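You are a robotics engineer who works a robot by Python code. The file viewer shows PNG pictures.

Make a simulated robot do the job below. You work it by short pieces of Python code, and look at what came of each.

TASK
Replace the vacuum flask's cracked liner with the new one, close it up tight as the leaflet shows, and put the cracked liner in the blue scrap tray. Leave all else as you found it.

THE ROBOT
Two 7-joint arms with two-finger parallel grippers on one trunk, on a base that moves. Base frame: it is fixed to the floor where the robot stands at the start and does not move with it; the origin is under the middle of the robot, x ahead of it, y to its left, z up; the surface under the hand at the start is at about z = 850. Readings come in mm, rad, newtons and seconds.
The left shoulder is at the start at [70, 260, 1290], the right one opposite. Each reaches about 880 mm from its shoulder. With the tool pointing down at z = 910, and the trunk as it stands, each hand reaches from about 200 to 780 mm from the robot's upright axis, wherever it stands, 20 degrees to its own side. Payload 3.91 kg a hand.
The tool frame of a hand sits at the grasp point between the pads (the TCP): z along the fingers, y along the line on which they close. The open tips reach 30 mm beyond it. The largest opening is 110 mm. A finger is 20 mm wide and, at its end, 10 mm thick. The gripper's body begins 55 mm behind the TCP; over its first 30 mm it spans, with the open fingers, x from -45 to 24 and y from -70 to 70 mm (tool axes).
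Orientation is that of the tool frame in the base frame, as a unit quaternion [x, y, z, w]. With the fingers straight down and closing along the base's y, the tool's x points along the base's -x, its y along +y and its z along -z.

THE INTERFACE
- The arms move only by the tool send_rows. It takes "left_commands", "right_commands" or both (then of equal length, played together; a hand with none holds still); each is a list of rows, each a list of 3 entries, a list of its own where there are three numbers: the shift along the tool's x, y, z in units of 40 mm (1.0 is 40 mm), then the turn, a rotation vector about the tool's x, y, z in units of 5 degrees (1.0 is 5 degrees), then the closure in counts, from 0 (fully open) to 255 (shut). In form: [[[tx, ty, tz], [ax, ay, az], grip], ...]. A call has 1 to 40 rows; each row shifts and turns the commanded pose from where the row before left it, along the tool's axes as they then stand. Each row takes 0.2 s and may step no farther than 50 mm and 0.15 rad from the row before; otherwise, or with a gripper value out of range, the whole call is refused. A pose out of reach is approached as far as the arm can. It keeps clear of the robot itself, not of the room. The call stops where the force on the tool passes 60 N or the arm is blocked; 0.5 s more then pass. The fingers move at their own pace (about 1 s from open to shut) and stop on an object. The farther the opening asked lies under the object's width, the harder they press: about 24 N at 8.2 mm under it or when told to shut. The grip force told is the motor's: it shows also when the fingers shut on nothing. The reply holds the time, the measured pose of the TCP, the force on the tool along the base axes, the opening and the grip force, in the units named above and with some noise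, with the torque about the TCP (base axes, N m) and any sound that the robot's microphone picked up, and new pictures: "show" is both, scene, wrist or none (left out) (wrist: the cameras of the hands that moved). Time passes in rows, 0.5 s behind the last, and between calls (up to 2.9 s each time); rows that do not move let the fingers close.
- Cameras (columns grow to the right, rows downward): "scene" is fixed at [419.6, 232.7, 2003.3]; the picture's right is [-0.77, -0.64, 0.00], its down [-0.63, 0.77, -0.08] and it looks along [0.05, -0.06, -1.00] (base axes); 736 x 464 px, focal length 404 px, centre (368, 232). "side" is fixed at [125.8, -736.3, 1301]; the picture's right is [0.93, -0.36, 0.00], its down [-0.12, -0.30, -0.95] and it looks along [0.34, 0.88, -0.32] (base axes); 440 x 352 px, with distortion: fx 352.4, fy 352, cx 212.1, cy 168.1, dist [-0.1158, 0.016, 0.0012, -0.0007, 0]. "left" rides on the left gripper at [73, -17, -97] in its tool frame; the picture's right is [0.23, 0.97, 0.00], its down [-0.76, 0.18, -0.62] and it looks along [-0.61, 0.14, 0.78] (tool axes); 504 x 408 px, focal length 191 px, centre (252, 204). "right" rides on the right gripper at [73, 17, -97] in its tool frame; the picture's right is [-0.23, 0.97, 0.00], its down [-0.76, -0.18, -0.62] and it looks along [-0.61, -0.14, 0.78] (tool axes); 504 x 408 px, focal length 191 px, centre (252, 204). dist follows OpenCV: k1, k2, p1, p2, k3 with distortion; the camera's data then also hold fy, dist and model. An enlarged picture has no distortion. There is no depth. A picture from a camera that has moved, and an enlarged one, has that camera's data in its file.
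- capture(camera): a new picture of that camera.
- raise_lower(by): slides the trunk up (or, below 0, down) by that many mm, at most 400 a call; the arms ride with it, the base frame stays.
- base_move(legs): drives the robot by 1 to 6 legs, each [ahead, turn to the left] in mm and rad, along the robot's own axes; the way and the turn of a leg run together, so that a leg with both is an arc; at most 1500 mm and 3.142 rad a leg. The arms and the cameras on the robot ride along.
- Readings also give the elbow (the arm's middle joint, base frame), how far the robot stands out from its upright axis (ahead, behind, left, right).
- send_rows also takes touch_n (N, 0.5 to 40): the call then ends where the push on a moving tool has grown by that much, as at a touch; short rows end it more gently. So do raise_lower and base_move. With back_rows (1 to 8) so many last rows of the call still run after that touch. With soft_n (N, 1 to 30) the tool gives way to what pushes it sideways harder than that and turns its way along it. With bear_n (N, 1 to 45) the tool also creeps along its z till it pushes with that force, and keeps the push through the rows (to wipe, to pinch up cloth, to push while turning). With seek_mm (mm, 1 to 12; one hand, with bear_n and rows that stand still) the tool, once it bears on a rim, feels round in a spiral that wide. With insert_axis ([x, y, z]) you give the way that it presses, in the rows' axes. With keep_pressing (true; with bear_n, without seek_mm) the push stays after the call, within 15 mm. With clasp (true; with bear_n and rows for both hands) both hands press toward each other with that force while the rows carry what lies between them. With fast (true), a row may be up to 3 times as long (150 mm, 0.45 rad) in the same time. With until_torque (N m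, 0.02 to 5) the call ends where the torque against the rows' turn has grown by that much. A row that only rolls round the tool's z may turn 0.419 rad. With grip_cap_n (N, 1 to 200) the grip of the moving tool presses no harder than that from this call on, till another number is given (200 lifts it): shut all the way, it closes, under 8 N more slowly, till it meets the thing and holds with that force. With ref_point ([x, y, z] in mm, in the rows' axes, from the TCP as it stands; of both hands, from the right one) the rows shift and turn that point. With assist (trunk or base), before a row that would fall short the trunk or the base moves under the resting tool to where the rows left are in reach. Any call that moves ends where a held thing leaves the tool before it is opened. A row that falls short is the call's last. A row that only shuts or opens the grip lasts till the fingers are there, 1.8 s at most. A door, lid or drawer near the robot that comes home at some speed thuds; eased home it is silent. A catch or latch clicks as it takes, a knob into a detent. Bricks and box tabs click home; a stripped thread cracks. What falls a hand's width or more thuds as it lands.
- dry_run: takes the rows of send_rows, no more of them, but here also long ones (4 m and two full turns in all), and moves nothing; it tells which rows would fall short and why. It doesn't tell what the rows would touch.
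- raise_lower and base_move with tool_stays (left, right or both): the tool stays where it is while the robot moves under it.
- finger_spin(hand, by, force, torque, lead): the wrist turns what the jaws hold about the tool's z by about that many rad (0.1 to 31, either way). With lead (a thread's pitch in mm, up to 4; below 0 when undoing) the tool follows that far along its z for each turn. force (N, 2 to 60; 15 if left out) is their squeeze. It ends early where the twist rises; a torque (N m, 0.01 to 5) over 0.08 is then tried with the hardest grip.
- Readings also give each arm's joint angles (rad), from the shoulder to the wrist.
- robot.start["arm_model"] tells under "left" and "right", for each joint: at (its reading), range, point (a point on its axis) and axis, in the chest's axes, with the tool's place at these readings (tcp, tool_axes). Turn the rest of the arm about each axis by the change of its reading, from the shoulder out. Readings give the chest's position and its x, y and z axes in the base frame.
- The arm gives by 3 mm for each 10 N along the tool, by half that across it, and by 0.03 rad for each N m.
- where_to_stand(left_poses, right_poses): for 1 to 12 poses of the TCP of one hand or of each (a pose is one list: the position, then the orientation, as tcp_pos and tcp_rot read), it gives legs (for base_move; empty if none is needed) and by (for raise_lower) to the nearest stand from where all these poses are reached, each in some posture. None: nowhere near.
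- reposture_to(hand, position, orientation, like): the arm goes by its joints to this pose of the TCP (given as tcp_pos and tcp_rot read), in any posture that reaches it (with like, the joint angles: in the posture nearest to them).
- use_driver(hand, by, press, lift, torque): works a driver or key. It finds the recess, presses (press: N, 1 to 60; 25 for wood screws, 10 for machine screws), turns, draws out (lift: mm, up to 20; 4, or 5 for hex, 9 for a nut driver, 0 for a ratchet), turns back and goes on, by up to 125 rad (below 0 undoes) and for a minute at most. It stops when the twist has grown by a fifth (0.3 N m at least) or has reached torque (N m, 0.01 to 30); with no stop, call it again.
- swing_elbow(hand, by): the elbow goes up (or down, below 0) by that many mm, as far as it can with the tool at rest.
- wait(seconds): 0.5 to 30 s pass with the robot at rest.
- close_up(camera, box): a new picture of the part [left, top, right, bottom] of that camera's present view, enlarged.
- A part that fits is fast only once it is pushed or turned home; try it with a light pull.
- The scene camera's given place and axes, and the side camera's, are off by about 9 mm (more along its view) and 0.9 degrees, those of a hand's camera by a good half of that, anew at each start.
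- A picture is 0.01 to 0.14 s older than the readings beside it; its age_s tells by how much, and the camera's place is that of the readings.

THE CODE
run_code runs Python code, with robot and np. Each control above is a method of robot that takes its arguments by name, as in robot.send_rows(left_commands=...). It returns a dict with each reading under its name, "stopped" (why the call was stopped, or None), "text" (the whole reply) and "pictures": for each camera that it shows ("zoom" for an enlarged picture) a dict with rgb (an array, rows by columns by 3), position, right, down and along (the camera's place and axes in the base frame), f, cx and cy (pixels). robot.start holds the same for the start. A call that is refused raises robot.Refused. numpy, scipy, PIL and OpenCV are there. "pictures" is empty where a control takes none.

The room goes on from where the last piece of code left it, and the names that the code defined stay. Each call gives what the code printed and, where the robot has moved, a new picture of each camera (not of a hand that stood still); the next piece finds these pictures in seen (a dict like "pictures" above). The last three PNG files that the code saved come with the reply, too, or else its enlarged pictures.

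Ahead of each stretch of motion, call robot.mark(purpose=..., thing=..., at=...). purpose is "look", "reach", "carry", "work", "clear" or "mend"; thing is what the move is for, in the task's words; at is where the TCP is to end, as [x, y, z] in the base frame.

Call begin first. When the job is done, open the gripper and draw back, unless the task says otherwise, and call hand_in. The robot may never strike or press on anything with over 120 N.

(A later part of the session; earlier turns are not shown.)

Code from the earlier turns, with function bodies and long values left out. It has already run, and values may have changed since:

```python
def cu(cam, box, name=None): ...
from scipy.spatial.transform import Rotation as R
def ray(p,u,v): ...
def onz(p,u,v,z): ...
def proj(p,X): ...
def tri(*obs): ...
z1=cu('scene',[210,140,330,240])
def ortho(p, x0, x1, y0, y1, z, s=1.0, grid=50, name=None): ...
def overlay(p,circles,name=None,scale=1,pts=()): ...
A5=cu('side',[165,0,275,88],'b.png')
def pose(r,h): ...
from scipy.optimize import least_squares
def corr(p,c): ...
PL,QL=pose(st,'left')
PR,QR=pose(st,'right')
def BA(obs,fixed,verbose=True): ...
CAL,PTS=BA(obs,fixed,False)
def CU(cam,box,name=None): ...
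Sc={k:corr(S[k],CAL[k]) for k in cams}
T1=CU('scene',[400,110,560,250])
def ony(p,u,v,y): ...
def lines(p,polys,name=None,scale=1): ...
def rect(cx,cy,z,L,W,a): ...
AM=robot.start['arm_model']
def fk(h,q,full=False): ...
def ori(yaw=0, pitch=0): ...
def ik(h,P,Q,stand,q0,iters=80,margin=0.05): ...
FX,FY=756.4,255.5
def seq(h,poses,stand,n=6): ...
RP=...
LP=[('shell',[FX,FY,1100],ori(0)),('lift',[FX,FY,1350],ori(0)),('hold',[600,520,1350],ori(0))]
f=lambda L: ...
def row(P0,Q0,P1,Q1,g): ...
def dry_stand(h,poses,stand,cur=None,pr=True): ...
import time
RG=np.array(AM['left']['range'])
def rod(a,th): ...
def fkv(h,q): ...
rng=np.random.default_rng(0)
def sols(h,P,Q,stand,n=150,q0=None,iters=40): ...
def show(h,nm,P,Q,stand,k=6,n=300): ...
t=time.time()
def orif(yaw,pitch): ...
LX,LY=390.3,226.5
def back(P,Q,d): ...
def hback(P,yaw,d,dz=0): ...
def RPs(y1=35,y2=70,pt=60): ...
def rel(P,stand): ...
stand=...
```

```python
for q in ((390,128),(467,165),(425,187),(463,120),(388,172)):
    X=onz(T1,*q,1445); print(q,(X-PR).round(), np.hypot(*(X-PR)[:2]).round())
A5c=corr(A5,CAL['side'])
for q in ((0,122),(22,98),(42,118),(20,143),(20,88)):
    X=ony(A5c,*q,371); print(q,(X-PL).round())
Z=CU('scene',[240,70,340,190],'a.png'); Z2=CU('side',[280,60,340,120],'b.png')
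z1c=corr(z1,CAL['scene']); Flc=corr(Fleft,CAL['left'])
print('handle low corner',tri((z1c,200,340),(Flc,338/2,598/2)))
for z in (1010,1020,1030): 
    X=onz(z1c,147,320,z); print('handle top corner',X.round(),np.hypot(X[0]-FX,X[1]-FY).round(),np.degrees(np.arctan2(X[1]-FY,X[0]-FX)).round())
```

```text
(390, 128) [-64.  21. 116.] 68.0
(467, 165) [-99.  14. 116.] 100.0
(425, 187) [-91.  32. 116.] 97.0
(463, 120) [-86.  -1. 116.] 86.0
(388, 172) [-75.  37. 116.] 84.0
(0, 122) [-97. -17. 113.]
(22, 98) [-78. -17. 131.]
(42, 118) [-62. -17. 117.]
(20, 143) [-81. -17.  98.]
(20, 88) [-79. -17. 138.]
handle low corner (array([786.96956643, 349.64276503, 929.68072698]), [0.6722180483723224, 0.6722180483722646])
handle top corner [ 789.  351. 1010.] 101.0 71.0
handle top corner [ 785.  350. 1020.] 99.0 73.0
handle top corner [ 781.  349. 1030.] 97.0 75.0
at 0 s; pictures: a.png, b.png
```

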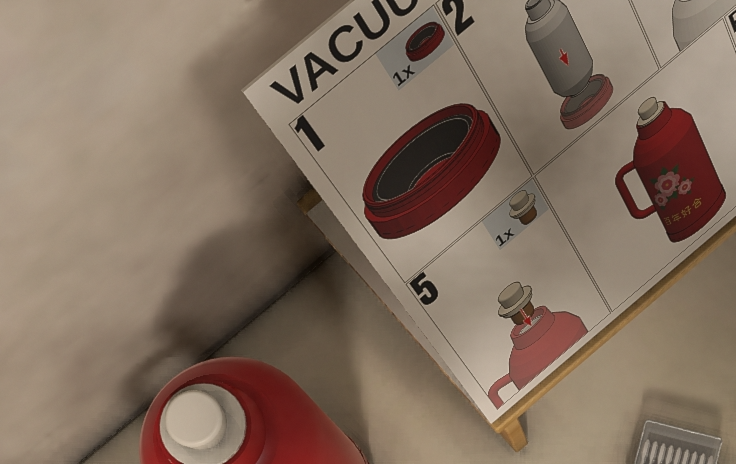

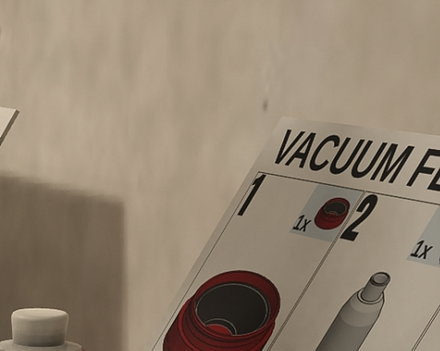

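```python
print('leaflet top-left',tri((Z,243,92),(Z2,283,118)))
stand=[150,165,2,1425]
print('flask',rel([FX,FY],stand),'new',rel([LX,LY],stand),'tray',rel([400,-155],stand))
r=dry_stand('right',RPs(38,90),stand)
for nm,P,Q in [('stopper',[FX,FY,1130],ori(50)),('put',[595,215,912],ori(40)),('shell',[FX,FY,1100],ori(50)),('lift',[FX,FY,1335],ori(50)),('over',[660,390,1335],ori(50)),('down',[660,390,1076],ori(50))]:
    q,mg,W=sols('left',P,Q,stand,600); k=(q[:,2]<-1.2)&(q[:,5]>-1.0)
    if k.any():
        i=np.argmax(np.where(k,mg[:,:6].min(1),-1)); print(nm,q[i].round(2),'m %.2f'%mg[i,:6].min(),W[i,3].round())
    else: print(nm,'none')
for tgt in ([500,250,1330],[520,300,1330],[480,330,1350]):
  for yaw in (0,50):
    q,mg,W=sols('left',tgt,ori(yaw),[0,0,0,1425],600); k=(q[:,2]<-1.2)&(q[:,5]>-1.0)&(q[:,0]>1)
    i=np.argmax(np.where(k,mg[:,:6].min(1),-1)); q1=q[i]
    path=np.linspace(AM['left']['at'],q1,11); p,O,pts,_=fkv('left',path)
    print(tgt,yaw,q1.round(2),'dev',np.linalg.norm(p-np.linspace(p[0],p[-1],11),axis=1).max().round(),'zmin',(p[:,2].min()+1425).round(),'mid',(p[5]+[0,0,1425]).round())
```

```text
leaflet top-left (array([ 800.92135073,  108.09594533, 1233.6617837 ]), [0.1423857674856005, 0.14238576748587445])
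flask [609.  69.] new [242.  53.] tray [ 239. -329.]
right hand would fall short: row 10 (row 10: joint 3, 4 at its end (1 is at the shoulder); short by 144.0 mm and 1.152 rad; another posture of the arm reaches the last pose; with assist the robot looks for a place from which the rows are in reach)
stopper [ 1.76 -0.02 -2.17  1.17 -1.08  0.41 -2.65] m 0.38 [ 586.  408. 1480.]
put [ 1.27  0.01 -2.05  1.4  -1.04 -0.22 -2.64] m 0.41 [ 568.  414. 1298.]
shell [ 1.7  -0.02 -2.16  1.12 -1.07  0.36 -2.67] m 0.38 [ 589.  406. 1455.]
lift [ 2.17 -0.07 -2.27  1.16 -1.13  0.84 -2.67] m 0.29 [ 534.  388. 1621.]
over [ 2.33  0.38 -2.22  1.81 -1.1   0.6  -2.54] m 0.35 [ 481.  555. 1659.]
down [ 1.71  0.42 -2.14  1.74 -1.04  0.04 -2.58] m 0.42 [ 561.  569. 1459.]
[500, 250, 1330] 0 [ 2.35  0.5  -2.23  1.9  -1.14  0.56  2.87] dev 264.0 zmin 1227.0 mid [ 418.  463. 1235.]
[500, 250, 1330] 50 [ 2.32  0.52 -2.18  1.89 -1.18  0.54 -2.56] dev 265.0 zmin 1228.0 mid [ 415.  469. 1237.]
[520, 300, 1330] 0 [ 2.34  0.56 -2.28  1.8  -1.19  0.56  2.68] dev 269.0 zmin 1213.0 mid [ 409.  491. 1227.]
[520, 300, 1330] 50 [ 2.34  0.57 -2.27  1.8  -1.2   0.56 -2.73] dev 269.0 zmin 1213.0 mid [ 408.  492. 1227.]
[480, 330, 1350] 0 [ 2.46  0.66 -2.32  1.93 -1.22  0.58  2.68] dev 254.0 zmin 1234.0 mid [ 394.  489. 1246.]
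[480, 330, 1350] 50 [ 2.46  0.67 -2.31  1.93 -1.22  0.58 -2.73] dev 254.0 zmin 1235.0 mid [ 394.  491. 1247.]
at 0 s; pictures: scene, side
```

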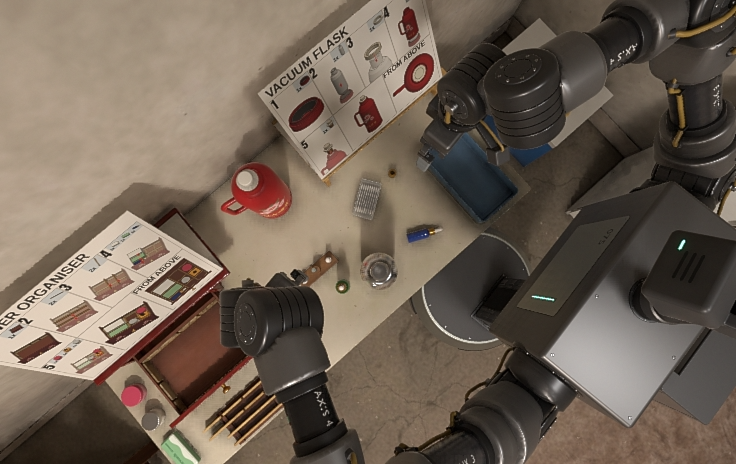

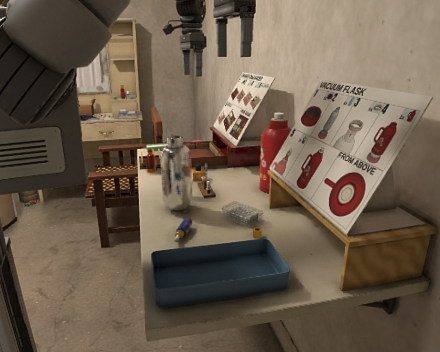

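```python
def brief(r,hs=('left','right')):
    print('t',r.get('time'),'stopped',r.get('stopped'))
    for h in hs:
        if h+'_tcp_pos' in r:
            P,Q=pose(r,h); M=Q.as_matrix()
            print(' ',h,P,'z',M[:,2].round(3),'yaw %.1f'%np.degrees(np.arctan2(-M[0,1],M[1,1])),'F',r[h+'_force'],'M',r[h+'_moment'],'w',r[h+'_grip_width'],'gf',r[h+'_grip_force'],'q',np.round(r[h+'_joint angles'],2))
robot.mark(purpose='reach',thing='stopper of the vacuum flask',at=[FX,FY,1130])
r=robot.raise_lower(by=130); print(r['text'])
try:
    r=robot.reposture_to(hand='left',position=[500,260,1330],orientation=list(map(float,ori(48).as_quat())),like=[2.32,0.52,-2.18,1.89,-1.18,0.54,-2.58])
    print(r['text'])
except robot.Refused as e: print('refused',e)
cur=r
```

```text
time: 2.2
left_tcp_pos: [501.0, 387.4, 1395.9]
left_tcp_rot: [0.0, 1.0, -0.001, 0.0]
left_force: [0.4, -0.6, -0.6]
left_moment: [-0.02, 0.02, 0.0]
left_grip_width: 110.1
left_grip_force: 0.0
left_joint angles: [-0.532, 2.546, 0.572, 1.712, -1.201, 0.752, 2.403]
left_elbow: [255.2, 456.7, 1682.8]
right_tcp_pos: [457.5, -20.4, 1456.9]
right_tcp_rot: [-0.001, 1.0, 0.001, -0.001]
right_force: [-0.1, -0.4, -0.7]
right_moment: [0.02, 0.0, 0.01]
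right_grip_width: 110.2
right_grip_force: 0.0
right_joint angles: [2.4, 0.017, -1.78, 1.501, -1.459, 0.841, 3.009]
right_elbow: [332.1, -239.1, 1695.2]
trunk travel left (down, up): [-930.0, 10.0]
robot x, y, heading: [0.6, 2.1, 0.003]
stands out: [555.0, 284.0, 542.0, 323.0]
chest position: [0.9, -0.0, 1418.9]
chest axes: [[1.0, 0.0, -0.0004], [0.0, 1.0, -0.0002], [0.0004, 0.0002, 1.0]]
time: 8.5
left_tcp_pos: [499.9, 261.6, 1329.9]
left_tcp_rot: [-0.408, 0.913, 0.001, 0.001]
left_force: [-0.8, -0.1, 0.4]
left_moment: [-0.02, -0.03, 0.03]
left_grip_width: 110.1
left_grip_force: 0.1
left_joint angles: [2.316, 0.545, -2.15, 1.888, -1.234, 0.541, -2.62]
left_elbow: [326.6, 434.9, 1637.1]
right_tcp_pos: [458.0, -20.1, 1458.3]
right_tcp_rot: [-0.001, 1.0, 0.001, -0.001]
right_force: [-0.2, -0.1, -0.6]
right_moment: [0.06, 0.01, 0.01]
right_grip_width: 110.2
right_grip_force: 0.0
right_joint angles: [2.396, 0.019, -1.777, 1.503, -1.461, 0.838, 3.011]
right_elbow: [332.1, -239.1, 1695.2]
trunk travel left (down, up): [-930.0, 10.0]
robot x, y, heading: [0.6, 2.1, 0.003]
stands out: [559.0, 284.0, 512.0, 323.0]
chest position: [-0.2, 1.2, 1419.5]
chest axes: [[1.0, 0.0, -0.0002], [0.0, 1.0, -0.0003], [0.0002, 0.0003, 1.0]]
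at 9 s; pictures: scene, right, left, side
```

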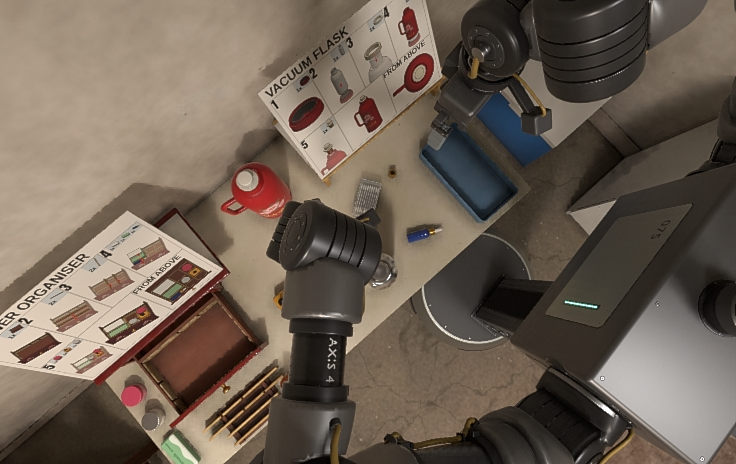

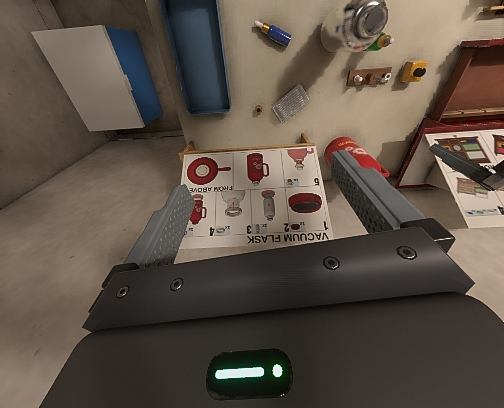

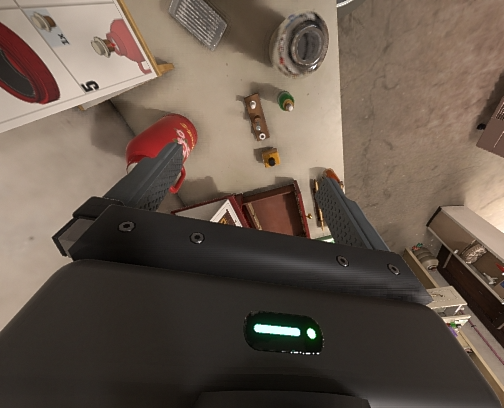

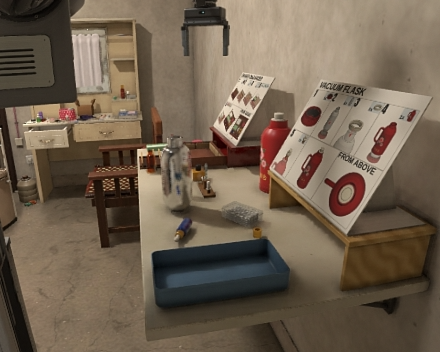

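```python
stand=[138,165,2,1290.5]
LP=[('a',[FX,FY,1200],ori(45)),('stopper',[FX,FY,1130],ori(45)),('up',[FX,FY,1200],ori(45)),('o',[595,215,1150],ori(45)),('put',[595,215,912],ori(45)),('o',[595,215,1150],ori(45)),('shell',[FX,FY,1100],ori(45)),('t',[FX,FY,1100],ori(200)),('t',[FX,FY,1100],ori(355)),('t',[FX,FY,1100],ori(200)),('lift',[FX,FY,1350],ori(200)),('over',[660,390,1350],ori(90)),('down',[660,390,1076],ori(90))]
r=dry_stand('left',LP,stand,cur); r=dry_stand('right',RPs(38,90),stand,cur)
T3=CU('scene',[400,110,560,250]); T4=CU('right',[140,0,260,125])
TR=(364,-150,-8.5)
rr=[rect(TR[0],TR[1],889,272,140,TR[2]),rect(TR[0],TR[1],850,272,140,TR[2])]
lines(T3,rr,'a.png',1.2);lines(T4,rr,'b.png',1.5)
L1=CU('left',[110,90,230,200]); 
prof=[(850,57.5),(874,57.5),(1030,57),(1071,32),(1092,28),(1095,24),(1114,16)]
overlay(L1,[(FX,FY,z,r) for z,r in prof],'c.png',1.6);
```

```text
left hand would fall short: row 4, 5, 6, 7 (row 4: the arm would meet the other arm; short by 103.0 mm and 0.0 rad; another posture of the arm reaches the last pose; with assist the robot looks for a place from which the rows are in reach)
every row is in reach
at 9 s; pictures: scene, side, a.png, b.png, c.png
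```

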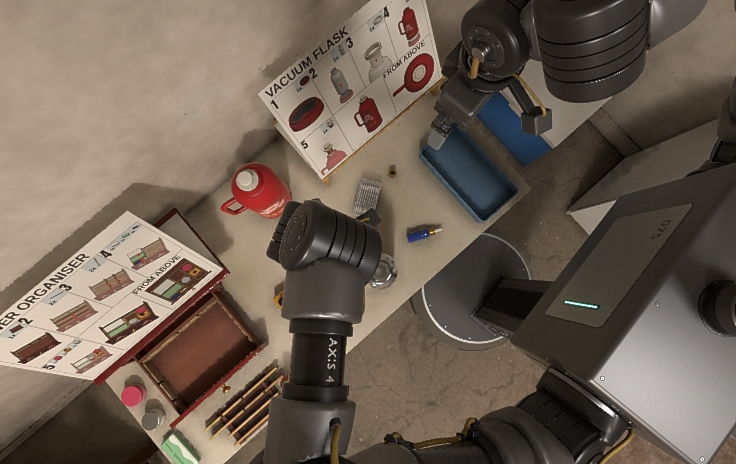

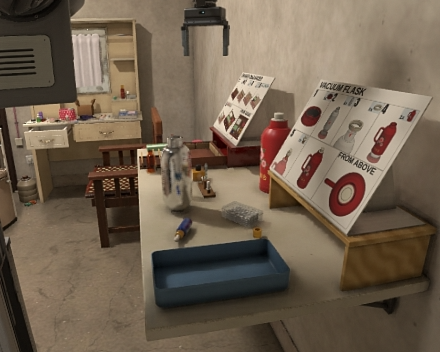

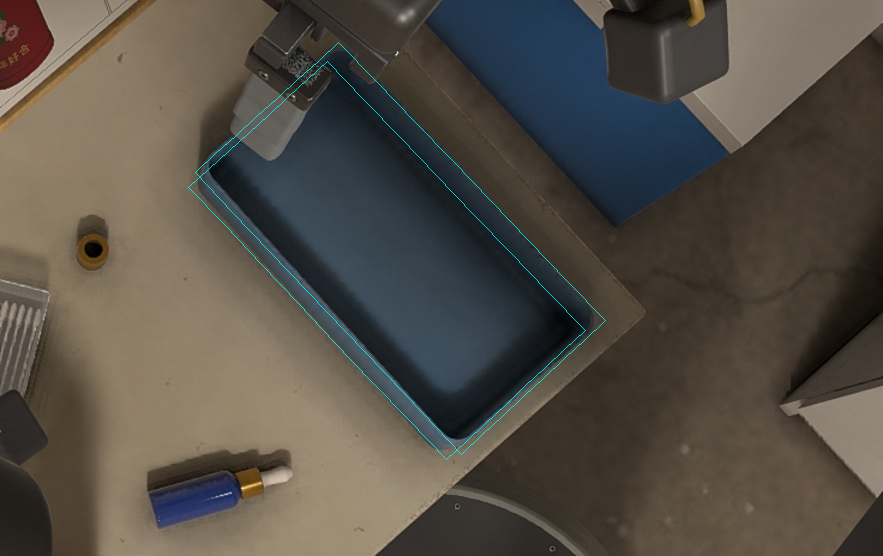

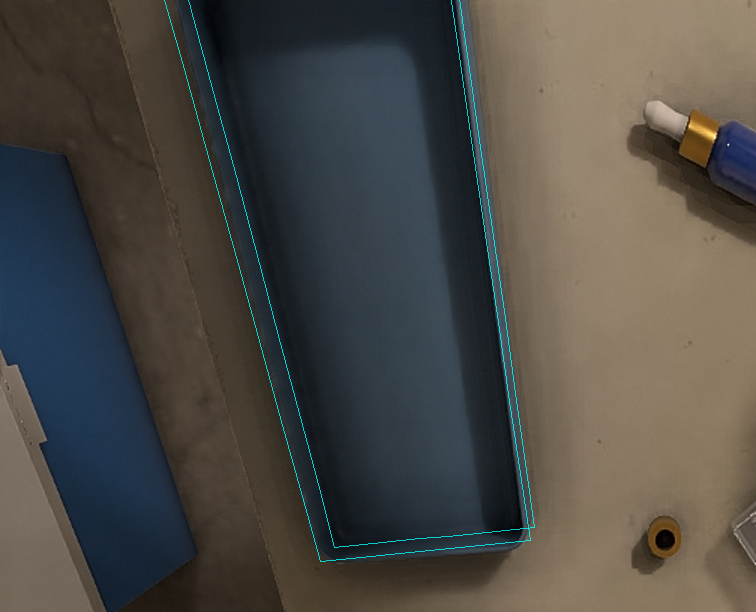

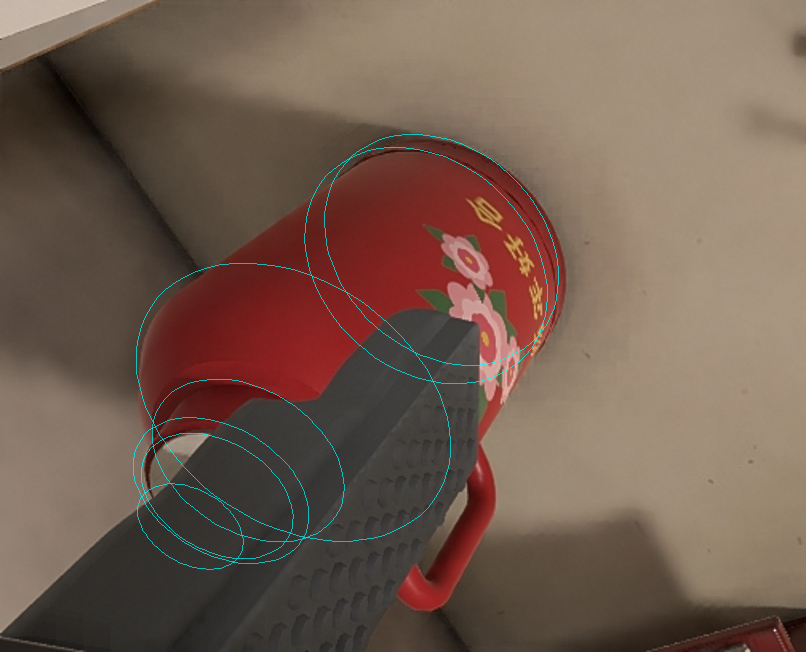

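```python
r=robot.base_move(legs=[[0,0.872],[214,0],[0,-0.84]]); print(r['text']); cur=r
```

```text
time: 15.2
left_tcp_pos: [615.0, 445.6, 1329.4]
left_tcp_rot: [-0.43, 0.903, 0.0, 0.001]
left_force: [0.7, -0.2, -0.5]
left_moment: [0.02, 0.0, 0.0]
left_grip_width: 110.1
left_grip_force: 0.1
left_joint angles: [2.314, 0.545, -2.149, 1.885, -1.236, 0.543, -2.63]
left_elbow: [435.8, 610.5, 1635.9]
right_tcp_pos: [588.9, 161.6, 1457.7]
right_tcp_rot: [-0.028, 1.0, 0.0, -0.001]
right_force: [0.4, 0.8, 0.2]
right_moment: [0.01, 0.0, 0.0]
right_grip_width: 110.2
right_grip_force: 0.0
right_joint angles: [2.396, 0.019, -1.775, 1.501, -1.464, 0.836, 3.009]
right_elbow: [473.8, -58.6, 1696.7]
trunk travel left (down, up): [-930.0, 10.0]
robot x, y, heading: [129.8, 161.5, 0.05]
stands out: [559.0, 284.0, 511.0, 323.0]
chest position: [130.8, 159.3, 1419.7]
chest axes: [[0.9985, 0.054, -0.0002], [-0.054, 0.9985, 0.0006], [0.0002, -0.0006, 1.0]]
at 15 s; pictures: scene, right, left, side
```

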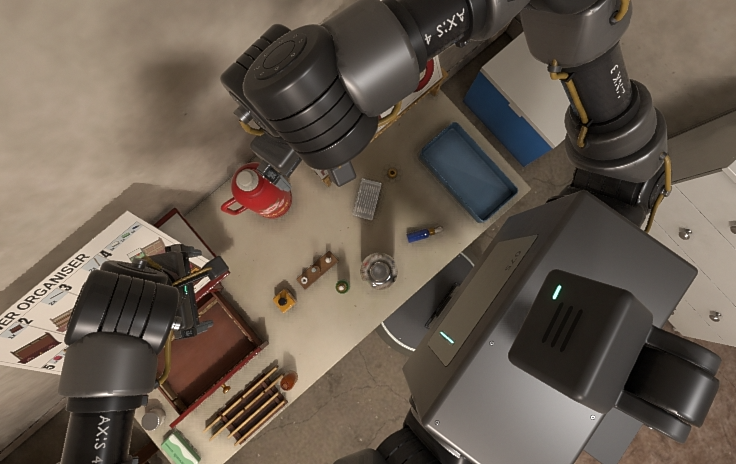

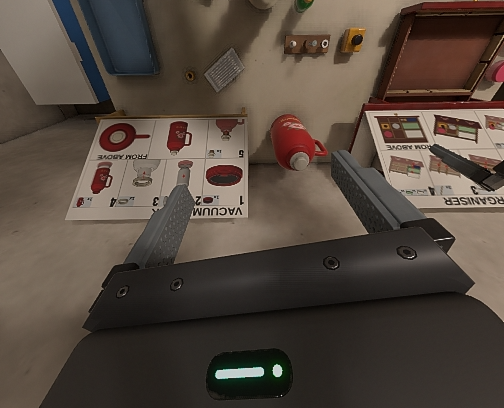

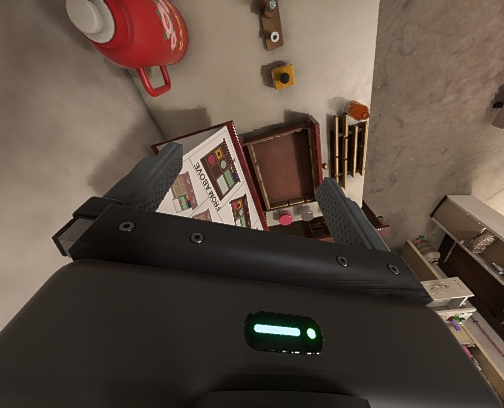

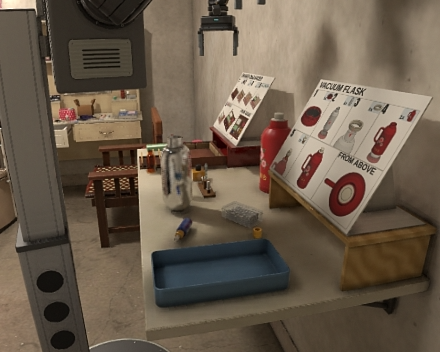

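```python
from scipy.ndimage import gaussian_filter1d
GR={'left':0,'right':0}
def track(h,wps,step=35,rstep=0.13,smooth=25,start=None):
    """wps: list of (P,Q[,grip]); returns dense smooth path and its cost-length"""
    P0,Q0=start or pose(cur,h); g0=GR[h]
    Ps=[P0];Qs=[Q0.as_quat()];Gs=[g0]
    for w in wps:
        P1=np.array(w[0],float);Q1=w[1];g1=w[2] if len(w)>2 else g0
        rv=(Q1*Q0.inv()).as_rotvec()
        n=max(1,int(np.ceil(max(np.linalg.norm(P1-P0),np.linalg.norm(rv)*step/rstep)*2)))
        for s in np.arange(1,n+1)/n:
            q=(R.from_rotvec(rv*s)*Q0).as_quat()
            if q@Qs[-1]<0:q=-q
            Ps.append(P0+(P1-P0)*s);Qs.append(q);Gs.append(g0+(g1-g0)*s)
        P0,Q0,g0=P1,Q1,g1
    A=np.c_[Ps,Qs,Gs]
    if smooth and len(A)>3:
        k=min(len(A)-1,int(smooth*2*3)); sg=min(smooth*2,k/3)
        B=np.r_[2*A[0]-A[k:0:-1],A,2*A[-1]-A[-2:-k-2:-1]]
        A2=gaussian_filter1d(B,sg,axis=0,truncate=3)[k:-k]; A2[0]=A[0];A2[-1]=A[-1];A=A2
    Q=R.from_quat(A[:,3:7])
    ds=np.maximum(np.linalg.norm(np.diff(A[:,:3],axis=0),axis=1)/step,(Q[1:]*Q[:-1].inv()).magnitude()/rstep)+1e-6
    return A,np.r_[0,np.cumsum(ds)]
def sample(A,s,n,ease=2):
    w=np.ones(n)
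    for i in range(min(ease,n//2)):
        w[i]=w[n-1-i]=(i+1)/(ease+1)
    u=np.r_[0,np.cumsum(w)]/w.sum()*s[-1]
    return np.stack([np.interp(u,s,A[:,j]) for j in range(A.shape[1])],1)
def torows(B):
    Q=R.from_quat(B[:,3:7]); return [row(B[i,:3],Q[i],B[i+1,:3],Q[i+1],np.clip(B[i+1,7],0,255)) for i in range(len(B)-1)]
def plan(left=None,right=None,n=None,**kw):
    T={h:track(h,w,**kw) for h,w in(('left',left),('right',right)) if w}
    n=n or int(np.ceil(max(s[-1] for A,s in T.values())))+2
    B={h:sample(A,s,n) for h,(A,s) in T.items()}
    return {h+'_commands':torows(b) for h,b in B.items()},B
def dry(cmd):
    n=len(next(iter(cmd.values())))
    if n>40: print('too many rows',n); return False
    t=robot.dry_run(**cmd)['text']; print('dry',n,'rows:',t); return t.startswith('every')
def send(cmd,quiet=False,**kw):
    global cur
    n=len(next(iter(cmd.values())))
    for i in range(0,n,40):
        r=robot.send_rows(**{k:v[i:i+40] for k,v in cmd.items()},**kw); cur=r
        for k,v in cmd.items(): GR[k.split('_')[0]]=v[min(i+39,n-1)][2]
        if r['stopped']: break
    if not quiet:
        brief(r,[k.split('_')[0] for k in cmd])
        ex=[l for l in r['text'].split('\n') if not l.startswith(('time','left_','right_','trunk','robot x','stands','chest'))]
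        if ex: print('  EXTRA',ex)
    return r
def gw(w): return int(round((110-w)/110*255))
def still(h,n,g=None): return {h+'_commands':[[[0,0,0],[0,0,0],GR[h] if g is None else g]]*n}
prof=[(850,57.5),(874,57.5),(1030,57),(1071,32),(1092,28),(1095,24),(1114,16)]
L2=CU('left',[55,0,195,110]); R2=CU('right',[255,105,345,180]); 
overlay(L2,[(FX,FY,z,r) for z,r in prof],'a.png',1.8);overlay(R2,[(FX,FY,z,r) for z,r in prof],'b.png',1.8)
cmd,B=plan(left=[([730,290,1250],ori(48),gw(70)),([FX,FY,1185],ori(45),gw(62))],right=[([560,20,1330],ori(50)),([540,-90,1230],ori(95,-15))])
dry(cmd)
```

```text
dry 15 rows: every row is in reach
at 15 s; pictures: scene, side, a.png, b.png
```

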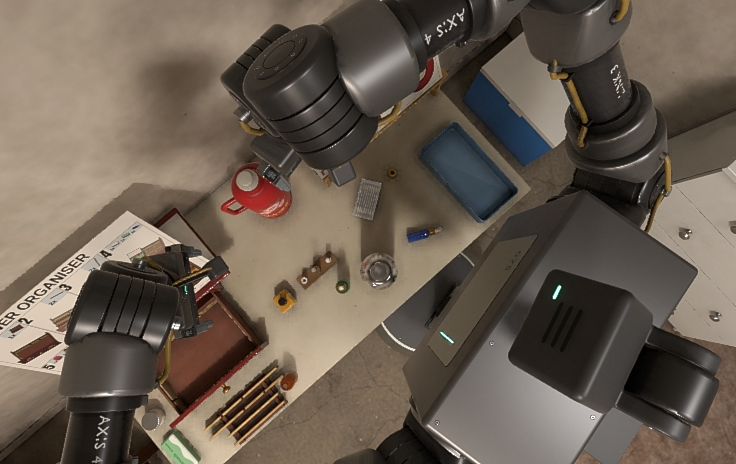

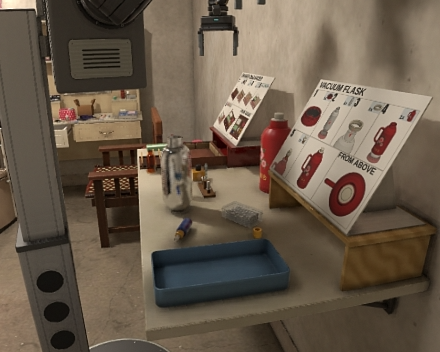

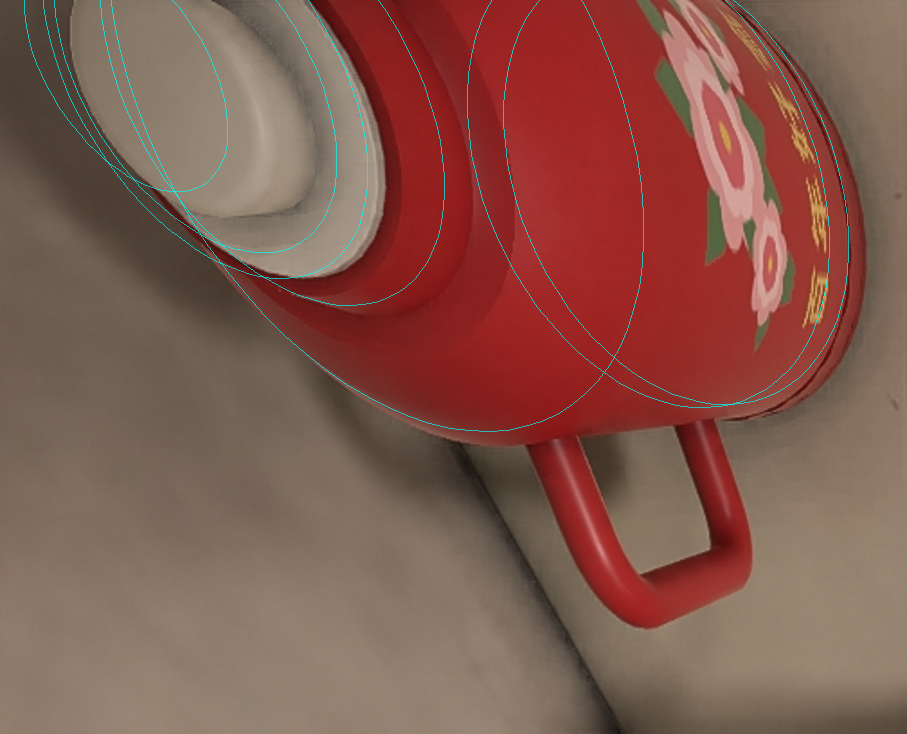

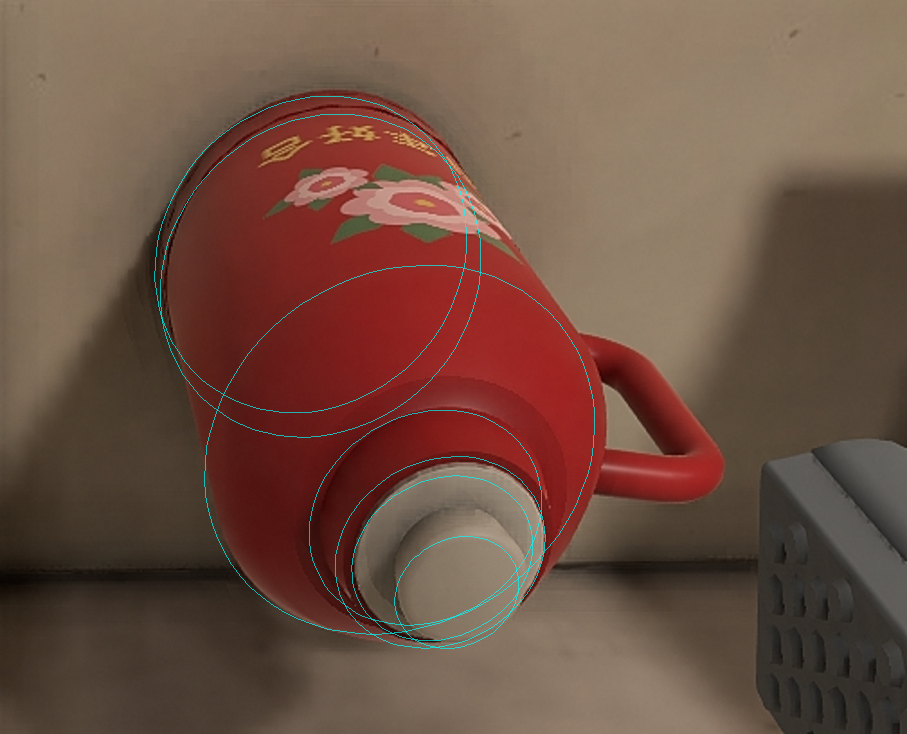

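```python
FX,FY=752.5,258
cmd,B=plan(left=[([720,300,1270],ori(48),gw(80)),([FX,FY,1180],ori(45),gw(62))],right=[([570,20,1350],ori(60)),([560,-50,1250],ori(140,-15)),([550,-30,1150],orif(42,45))],rstep=0.14)
if dry(cmd):
    robot.mark(purpose='reach',thing='stopper of the vacuum flask',at=[FX,FY,1128])
    send(cmd)
    L3=CU('left',[170,80,330,210]); overlay(L3,[(FX,FY,z,r) for z,r in prof[3:]],'a.png',1.8)
```

```text
dry 30 rows: right hand would fall short: row 21, 22, 23, 24, 25, 26, 27, 28, 29 (row 21: joint 3, 4 at its end (1 is at the shoulder); short by 3.0 mm and 0.052 rad; the last pose is in reach with the trunk moved by -300.0 mm; with assist the robot looks for a place from which the rows are in reach)
at 15 s; pictures: scene, side
```

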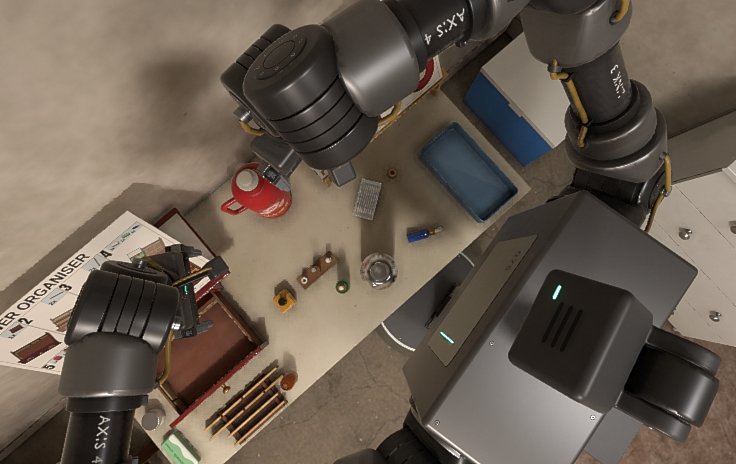

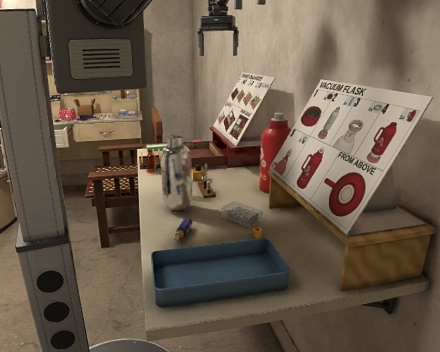

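```python
cmd,B=plan(left=[([720,300,1270],ori(48),gw(80)),([FX,FY,1180],ori(45),gw(62))],right=[([585,20,1330],ori(60)),([575,-40,1190],ori(150,-12)),([565,-20,1080],orif(58,35))],rstep=0.14)
if dry(cmd):
    robot.mark(purpose='reach',thing='stopper of the vacuum flask',at=[FX,FY,1128])
    send(cmd)
    L3=CU('left',[170,80,330,210]); overlay(L3,[(FX,FY,z,r) for z,r in prof[3:]],'a.png',1.8)
```

```text
dry 32 rows: every row is in reach
t 22.4 stopped None
  left [ 751.8  257.4 1181.7] z [-0.001  0.002 -1.   ] yaw 44.9 F [-0.1, -0.2, 0.4] M [-0.04, 0.0, 0.01] w 63.1 gf 0.0 q [ 1.89 -0.07 -2.25  1.1  -1.06  0.59 -2.76]
  right [ 564.7  -20.  1080.7] z [ 0.303  0.485 -0.821] yaw -121.9 F [-0.1, -0.2, -0.4] M [0.0, 0.02, 0.01] w 110.2 gf 0.1 q [ 1.51  0.94 -2.04  2.3  -0.53 -0.49 -1.52]
  EXTRA ["left joints allow a turn about the tool's z of: [0.524, -5.934]", "right joints allow a turn about the tool's z of: [4.538, -1.396]"]
at 22 s; pictures: scene, right, left, side, a.png
```

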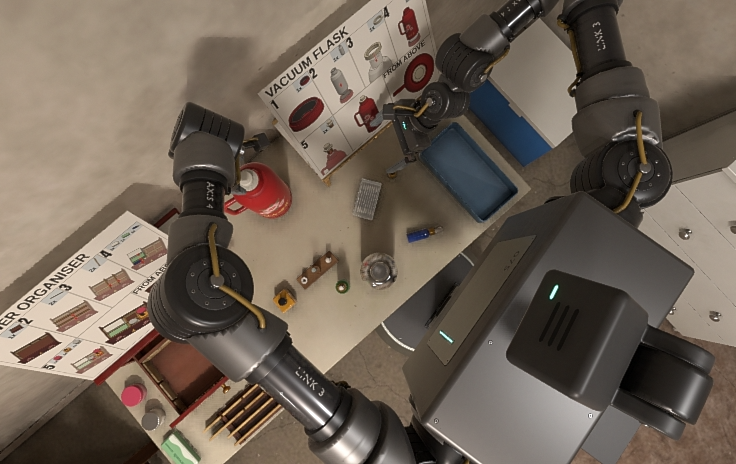

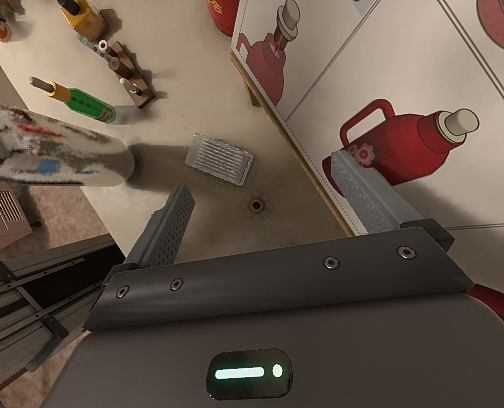

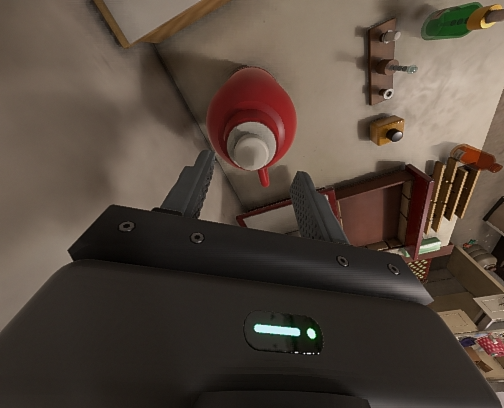

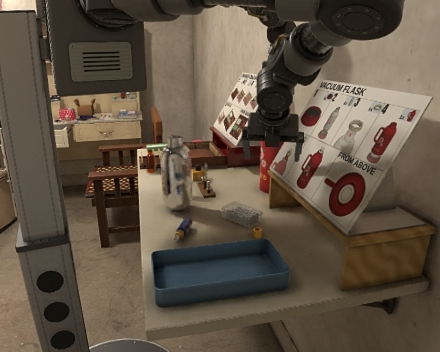

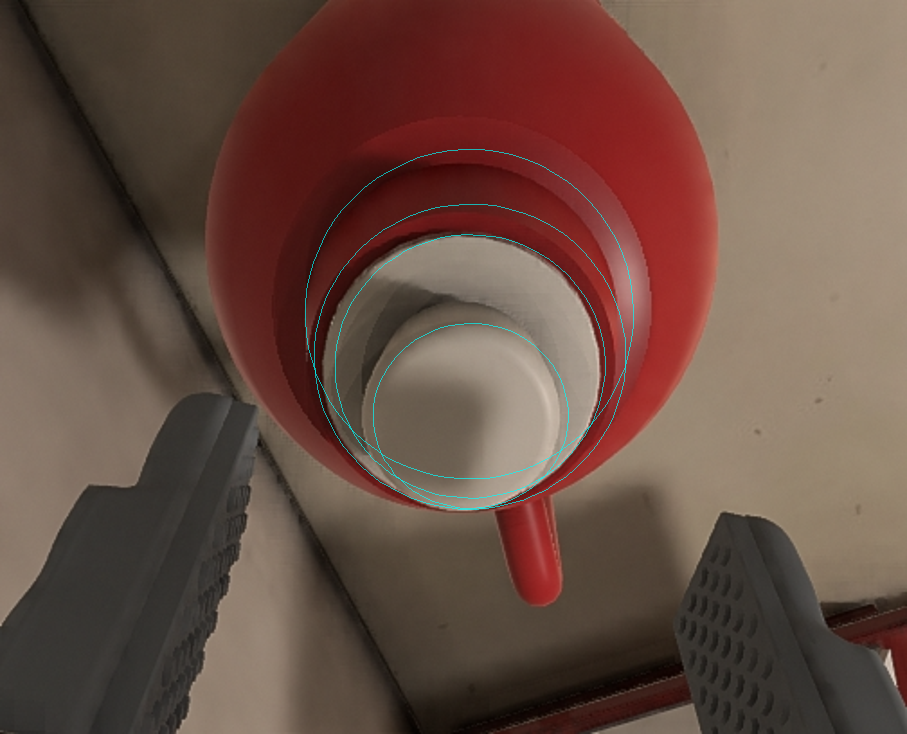

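```python
from scipy.ndimage import map_coordinates, gaussian_filter
def edgepts(p,c,chan,sign,win=14,n=60,arc=None,thr=3):
    x,y,z,r=c; t=np.linspace(0,2*np.pi,n,endpoint=False) if arc is None else np.radians(np.linspace(arc[0],arc[1],n))
    uv=proj(p,np.c_[x+r*np.cos(t),y+r*np.sin(t),np.full_like(t,z)]); uv2=proj(p,np.c_[x+r*np.cos(t+.01),y+r*np.sin(t+.01),np.full_like(t,z)])
    tg=uv2-uv; nn=np.c_[tg[:,1],-tg[:,0]]; nn/=np.linalg.norm(nn,axis=1)[:,None]
    c0=proj(p,[x,y,z])[0]; nn*=np.sign(((uv-c0)*nn).sum(1))[:,None]
    I=gaussian_filter(chan(p['rgb'].astype(float)),0.8); s=np.arange(-win,win+.01,.25); out=[]
    for a,b in zip(uv,nn):
        P=a+s[:,None]*b
        if P.min()<1 or P[:,0].max()>I.shape[1]-2 or P[:,1].max()>I.shape[0]-2: continue
        g=np.gradient(map_coordinates(I,[P[:,1],P[:,0]],order=1))*4
        g=g*sign if sign else abs(g); k=np.argmax(g)
        if g[k]>thr and 0<k<len(s)-1: out.append(P[k])
    return np.array(out)
def fitcirc(views,c0,fix={}):
    keys=[i for i in range(4) if i not in fix]
    def full(v):
        c=np.array(c0,float); c[keys]=v
        for i in fix: c[i]=fix[i]
        return c
    def res(v):
        c=full(v); o=[]
        for p,E,w in views:
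            X=np.array([onz(p,u,vv,c[2]) for u,vv in E]); o+=list(w*(np.hypot(X[:,0]-c[0],X[:,1]-c[1])-c[3]))
        return np.array(o)
    s=least_squares(res,np.array(c0,float)[keys],loss='cauchy',f_scale=0.3)
    return full(s.x).round(2),np.median(abs(res(s.x))).round(2)
G=lambda I:I[...,1]
E3=edgepts(L3,(753.6,256.9,1094,24.7),G,-1); print('left alone',[fitcirc([(L3,E3,1)],(753.6,256.9,1094,24.7),{2:z}) for z in (1090,1094,1098)])
ER=edgepts(R2,(752,259,1094,24.7),G,-1); ES=edgepts(z1c,(756.4,255.5,1094,24.7),G,-1); E2=edgepts(L2,(752,259,1094,24.7),G,-1,win=20)
for nm,p_,E in(('R2',R2,ER),('scene',z1c,ES),('L2',L2,E2)): print(nm,fitcirc([(p_,E,1)],(753.6,256.9,1094,24.7),{2:1094}))
print('all',fitcirc([(L3,E3,1),(R2,ER,.5),(z1c,ES,.4),(L2,E2,.5)],(753.6,256.9,1094,24.7)))
print('L3+L2',fitcirc([(L3,E3,1),(L2,E2,1)],(753.6,256.9,1094,24.7)))
P,Q=pose(cur,'left'); w=cur['left_grip_width']/2
overlay(L3,[],'a.png',1.8,[P+Q.apply([x,y,30]) for x in(-10,10) for y in (-w,w)]);
```

```text
left alone [(array([ 755.39,  259.64, 1090.  ,   25.43]), np.float64(0.13)), (array([ 754.55,  258.28, 1094.  ,   24.9 ]), np.float64(0.12)), (array([ 753.71,  256.92, 1098.  ,   24.37]), np.float64(0.12))]
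R2 (array([ 755.57,  257.69, 1094.  ,   25.17]), np.float64(0.19))
scene (array([ 756.81,  255.35, 1094.  ,   25.4 ]), np.float64(0.17))
L2 (array([ 752.07,  260.1 , 1094.  ,   25.76]), np.float64(0.19))
all (array([ 754.19,  257.47, 1096.18,   24.75]), np.float64(0.35))
L3+L2 (array([ 755.42,  259.78, 1089.42,   25.49]), np.float64(0.26))
at 22 s; pictures: a.png
```

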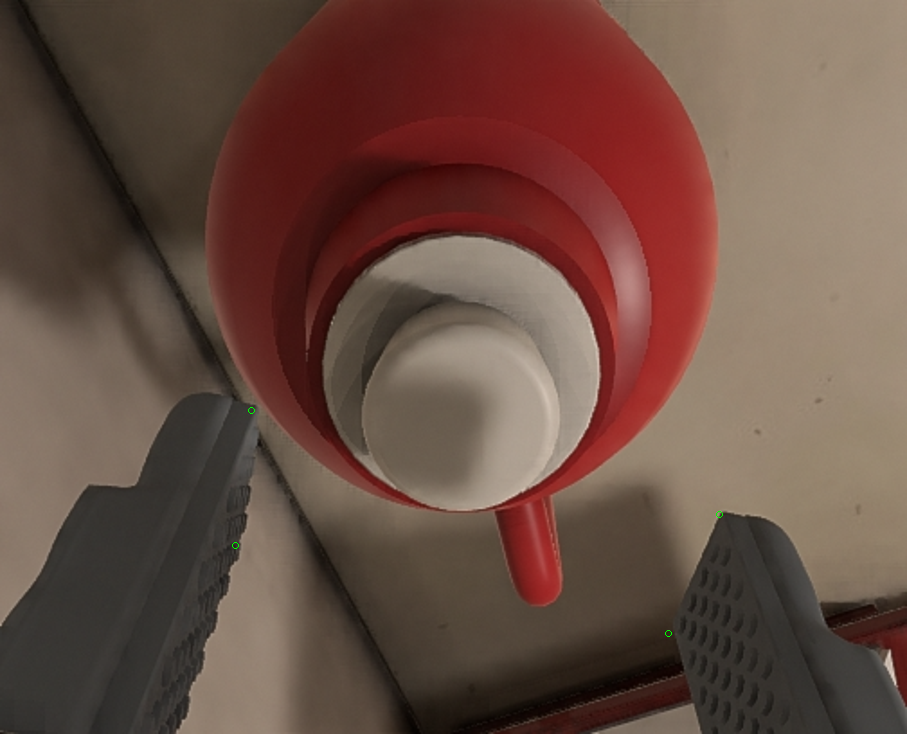

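```python
FX,FY=754.5,258.0
cmd,B=plan(left=[([FX,FY,1160],ori(45),gw(54)),([FX,FY,1129.5],ori(45),gw(48))],step=16,smooth=5)
cmd['left_commands']+= [[[0,0,0],[0,0,0],255]]+[[[0,0,0],[0,0,0],255]]*2
r=send(cmd)
robot.mark(purpose='work',thing='stopper of the vacuum flask',at=[FX,FY,1140])
r=send({'left_commands':[[[0,0,-2/40],[0,0,0],255]]*4+[[[0,0,0],[0,0,0],255]]*3})
L4=CU('left',[170,100,330,230],'a.png'); s4=CU('side',[245,150,305,198],'b.png')
```

```text
t 25.1 stopped None
  left [ 754.8  256.9 1128.6] z [ 0.    -0.006 -1.   ] yaw 45.1 F [-0.1, -1.1, 0.3] M [-0.04, -0.02, 0.03] w 31.6 gf 24.2 q [ 1.79 -0.08 -2.27  1.07 -1.    0.53 -2.76]
  EXTRA ["left joints allow a turn about the tool's z of: [0.349, -6.109]"]
t 26.6 stopped None
  left [ 755.6  259.8 1136.9] z [-0.001 -0.007 -1.   ] yaw 45.1 F [-0.1, -0.3, -0.8] M [-0.04, 0.01, 0.02] w 31.6 gf 23.5 q [ 1.81 -0.08 -2.28  1.06 -1.01  0.55 -2.76]
  EXTRA ["left joints allow a turn about the tool's z of: [0.349, -6.109]"]
at 27 s; pictures: scene, left, side, a.png, b.png
```

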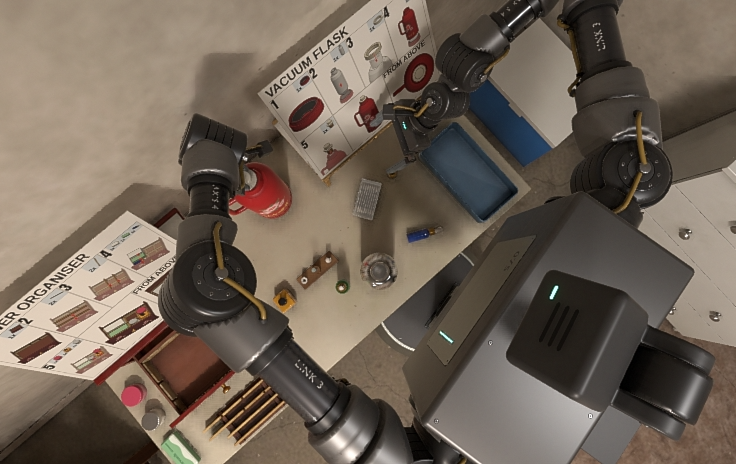

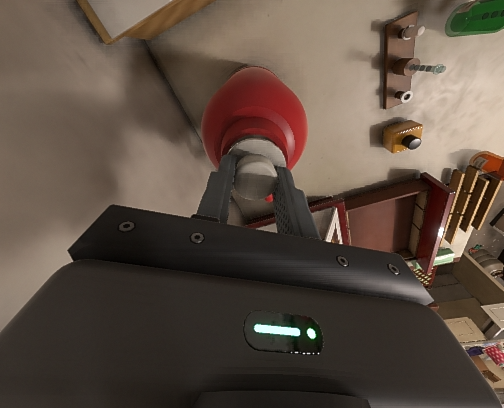

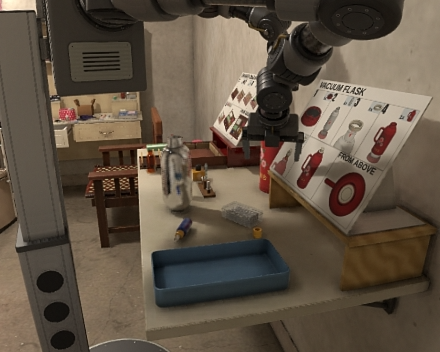

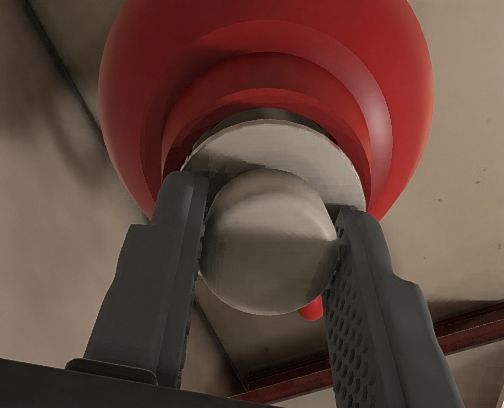

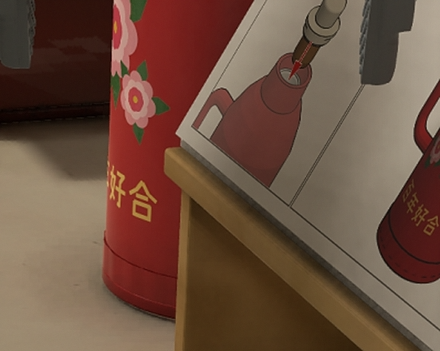

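```python
print([np.round(robot.capture(camera='left')['pictures']['left']['position'],1) for i in range(4)])
SX,SY=585,230
cmd,B=plan(left=[([FX,FY,1200],ori(45)),([650,240,1185],ori(45)),([SX,SY,1080],ori(45)),([SX,SY,935],ori(45))],step=32,smooth=14)
print(B['left'][:,:3].round())
if dry(cmd):
    robot.mark(purpose='carry',thing='stopper of the vacuum flask',at=[SX,SY,912])
    r=send(cmd)
    s4=CU('side',[190,150,270,214],'a.png')
```

```text
[array([ 716.2,  196.4, 1235.7]), array([ 716.2,  196.4, 1235.7]), array([ 716.2,  196.4, 1235.7]), array([ 716.2,  196.4, 1235.7])]
[[ 756.  260. 1137.]
 [ 755.  260. 1147.]
 [ 755.  259. 1167.]
 [ 747.  257. 1195.]
 [ 718.  252. 1195.]
 [ 688.  247. 1190.]
 [ 659.  242. 1184.]
 [ 637.  238. 1164.]
 [ 621.  236. 1138.]
 [ 605.  233. 1113.]
 [ 590.  231. 1086.]
 [ 585.  230. 1056.]
 [ 585.  230. 1026.]
 [ 585.  230.  996.]
 [ 585.  230.  965.]
 [ 585.  230.  945.]
 [ 585.  230.  935.]]
dry 16 rows: every row is in reach
t 30.2 stopped None
  left [585.7 229.  934.4] z [ 0.002  0.01  -1.   ] yaw 45.2 F [0.7, -0.3, -0.3] M [0.01, -0.01, -0.02] w 31.6 gf 24.0 q [ 1.43 -0.02 -2.21  1.51 -0.93 -0.1  -2.44]
  EXTRA ["left joints allow a turn about the tool's z of: [0.698, -5.76]"]
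at 30 s; pictures: scene, left, side, a.png
```

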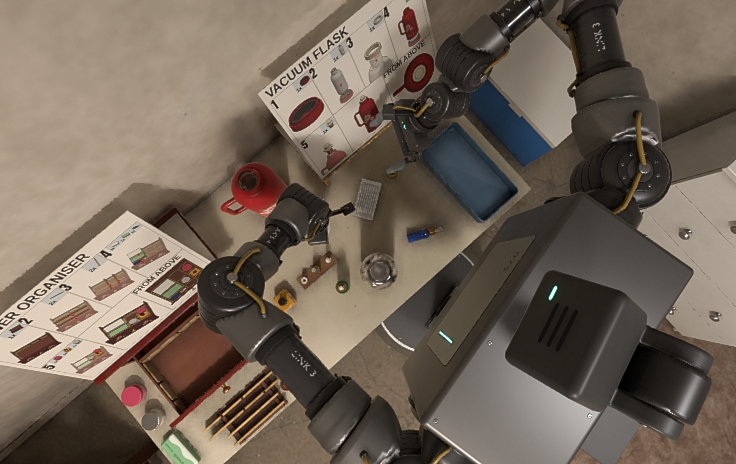

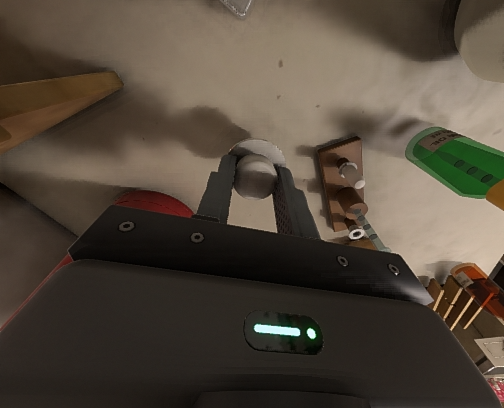

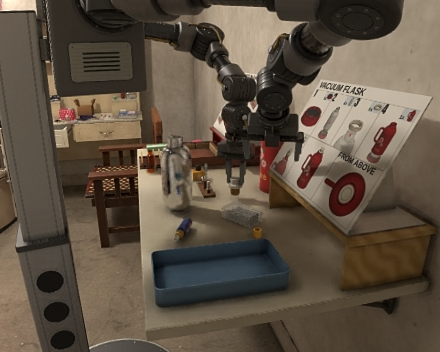

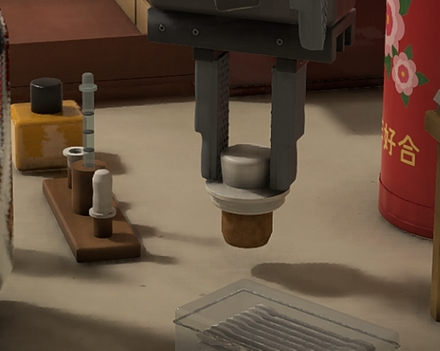

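```python
print(ony(s4,247,243,229))
def down(h,d,step=4,g=None):
    P,Q=pose(cur,h); n=int(np.ceil(abs(d)/step)); v=Q.inv().apply([0,0,-d/n])/40
    return {h+'_commands':[[list(map(float,v)),[0,0,0],GR[h] if g is None else g]]*n}
r=send(down('left',28,3),touch_n=2.5)
M1=CU('scene',[220,150,300,220],'a.png')
```

```text
[584.96541075 229.         863.04869447]
t 32.2 stopped stopped in row 8 (left hand): the force on the tool changed by as much as was asked; the commanded pose now lies on the row's line, as far along as the tool got
  left [584.5 228.7 916.9] z [ 0.001  0.007 -1.   ] yaw 45.1 F [-0.4, 0.0, 0.7] M [0.01, 0.01, 0.0] w 31.6 gf 24.3 q [ 1.4  -0.03 -2.23  1.46 -0.91 -0.11 -2.46]
  EXTRA ["left joints allow a turn about the tool's z of: [0.698, -5.76]", "stopped in row 8 (left hand): the force on the tool changed by as much as was asked; the commanded pose now lies on the row's line, as far along as the tool got"]
at 32 s; pictures: scene, left, side, a.png
```

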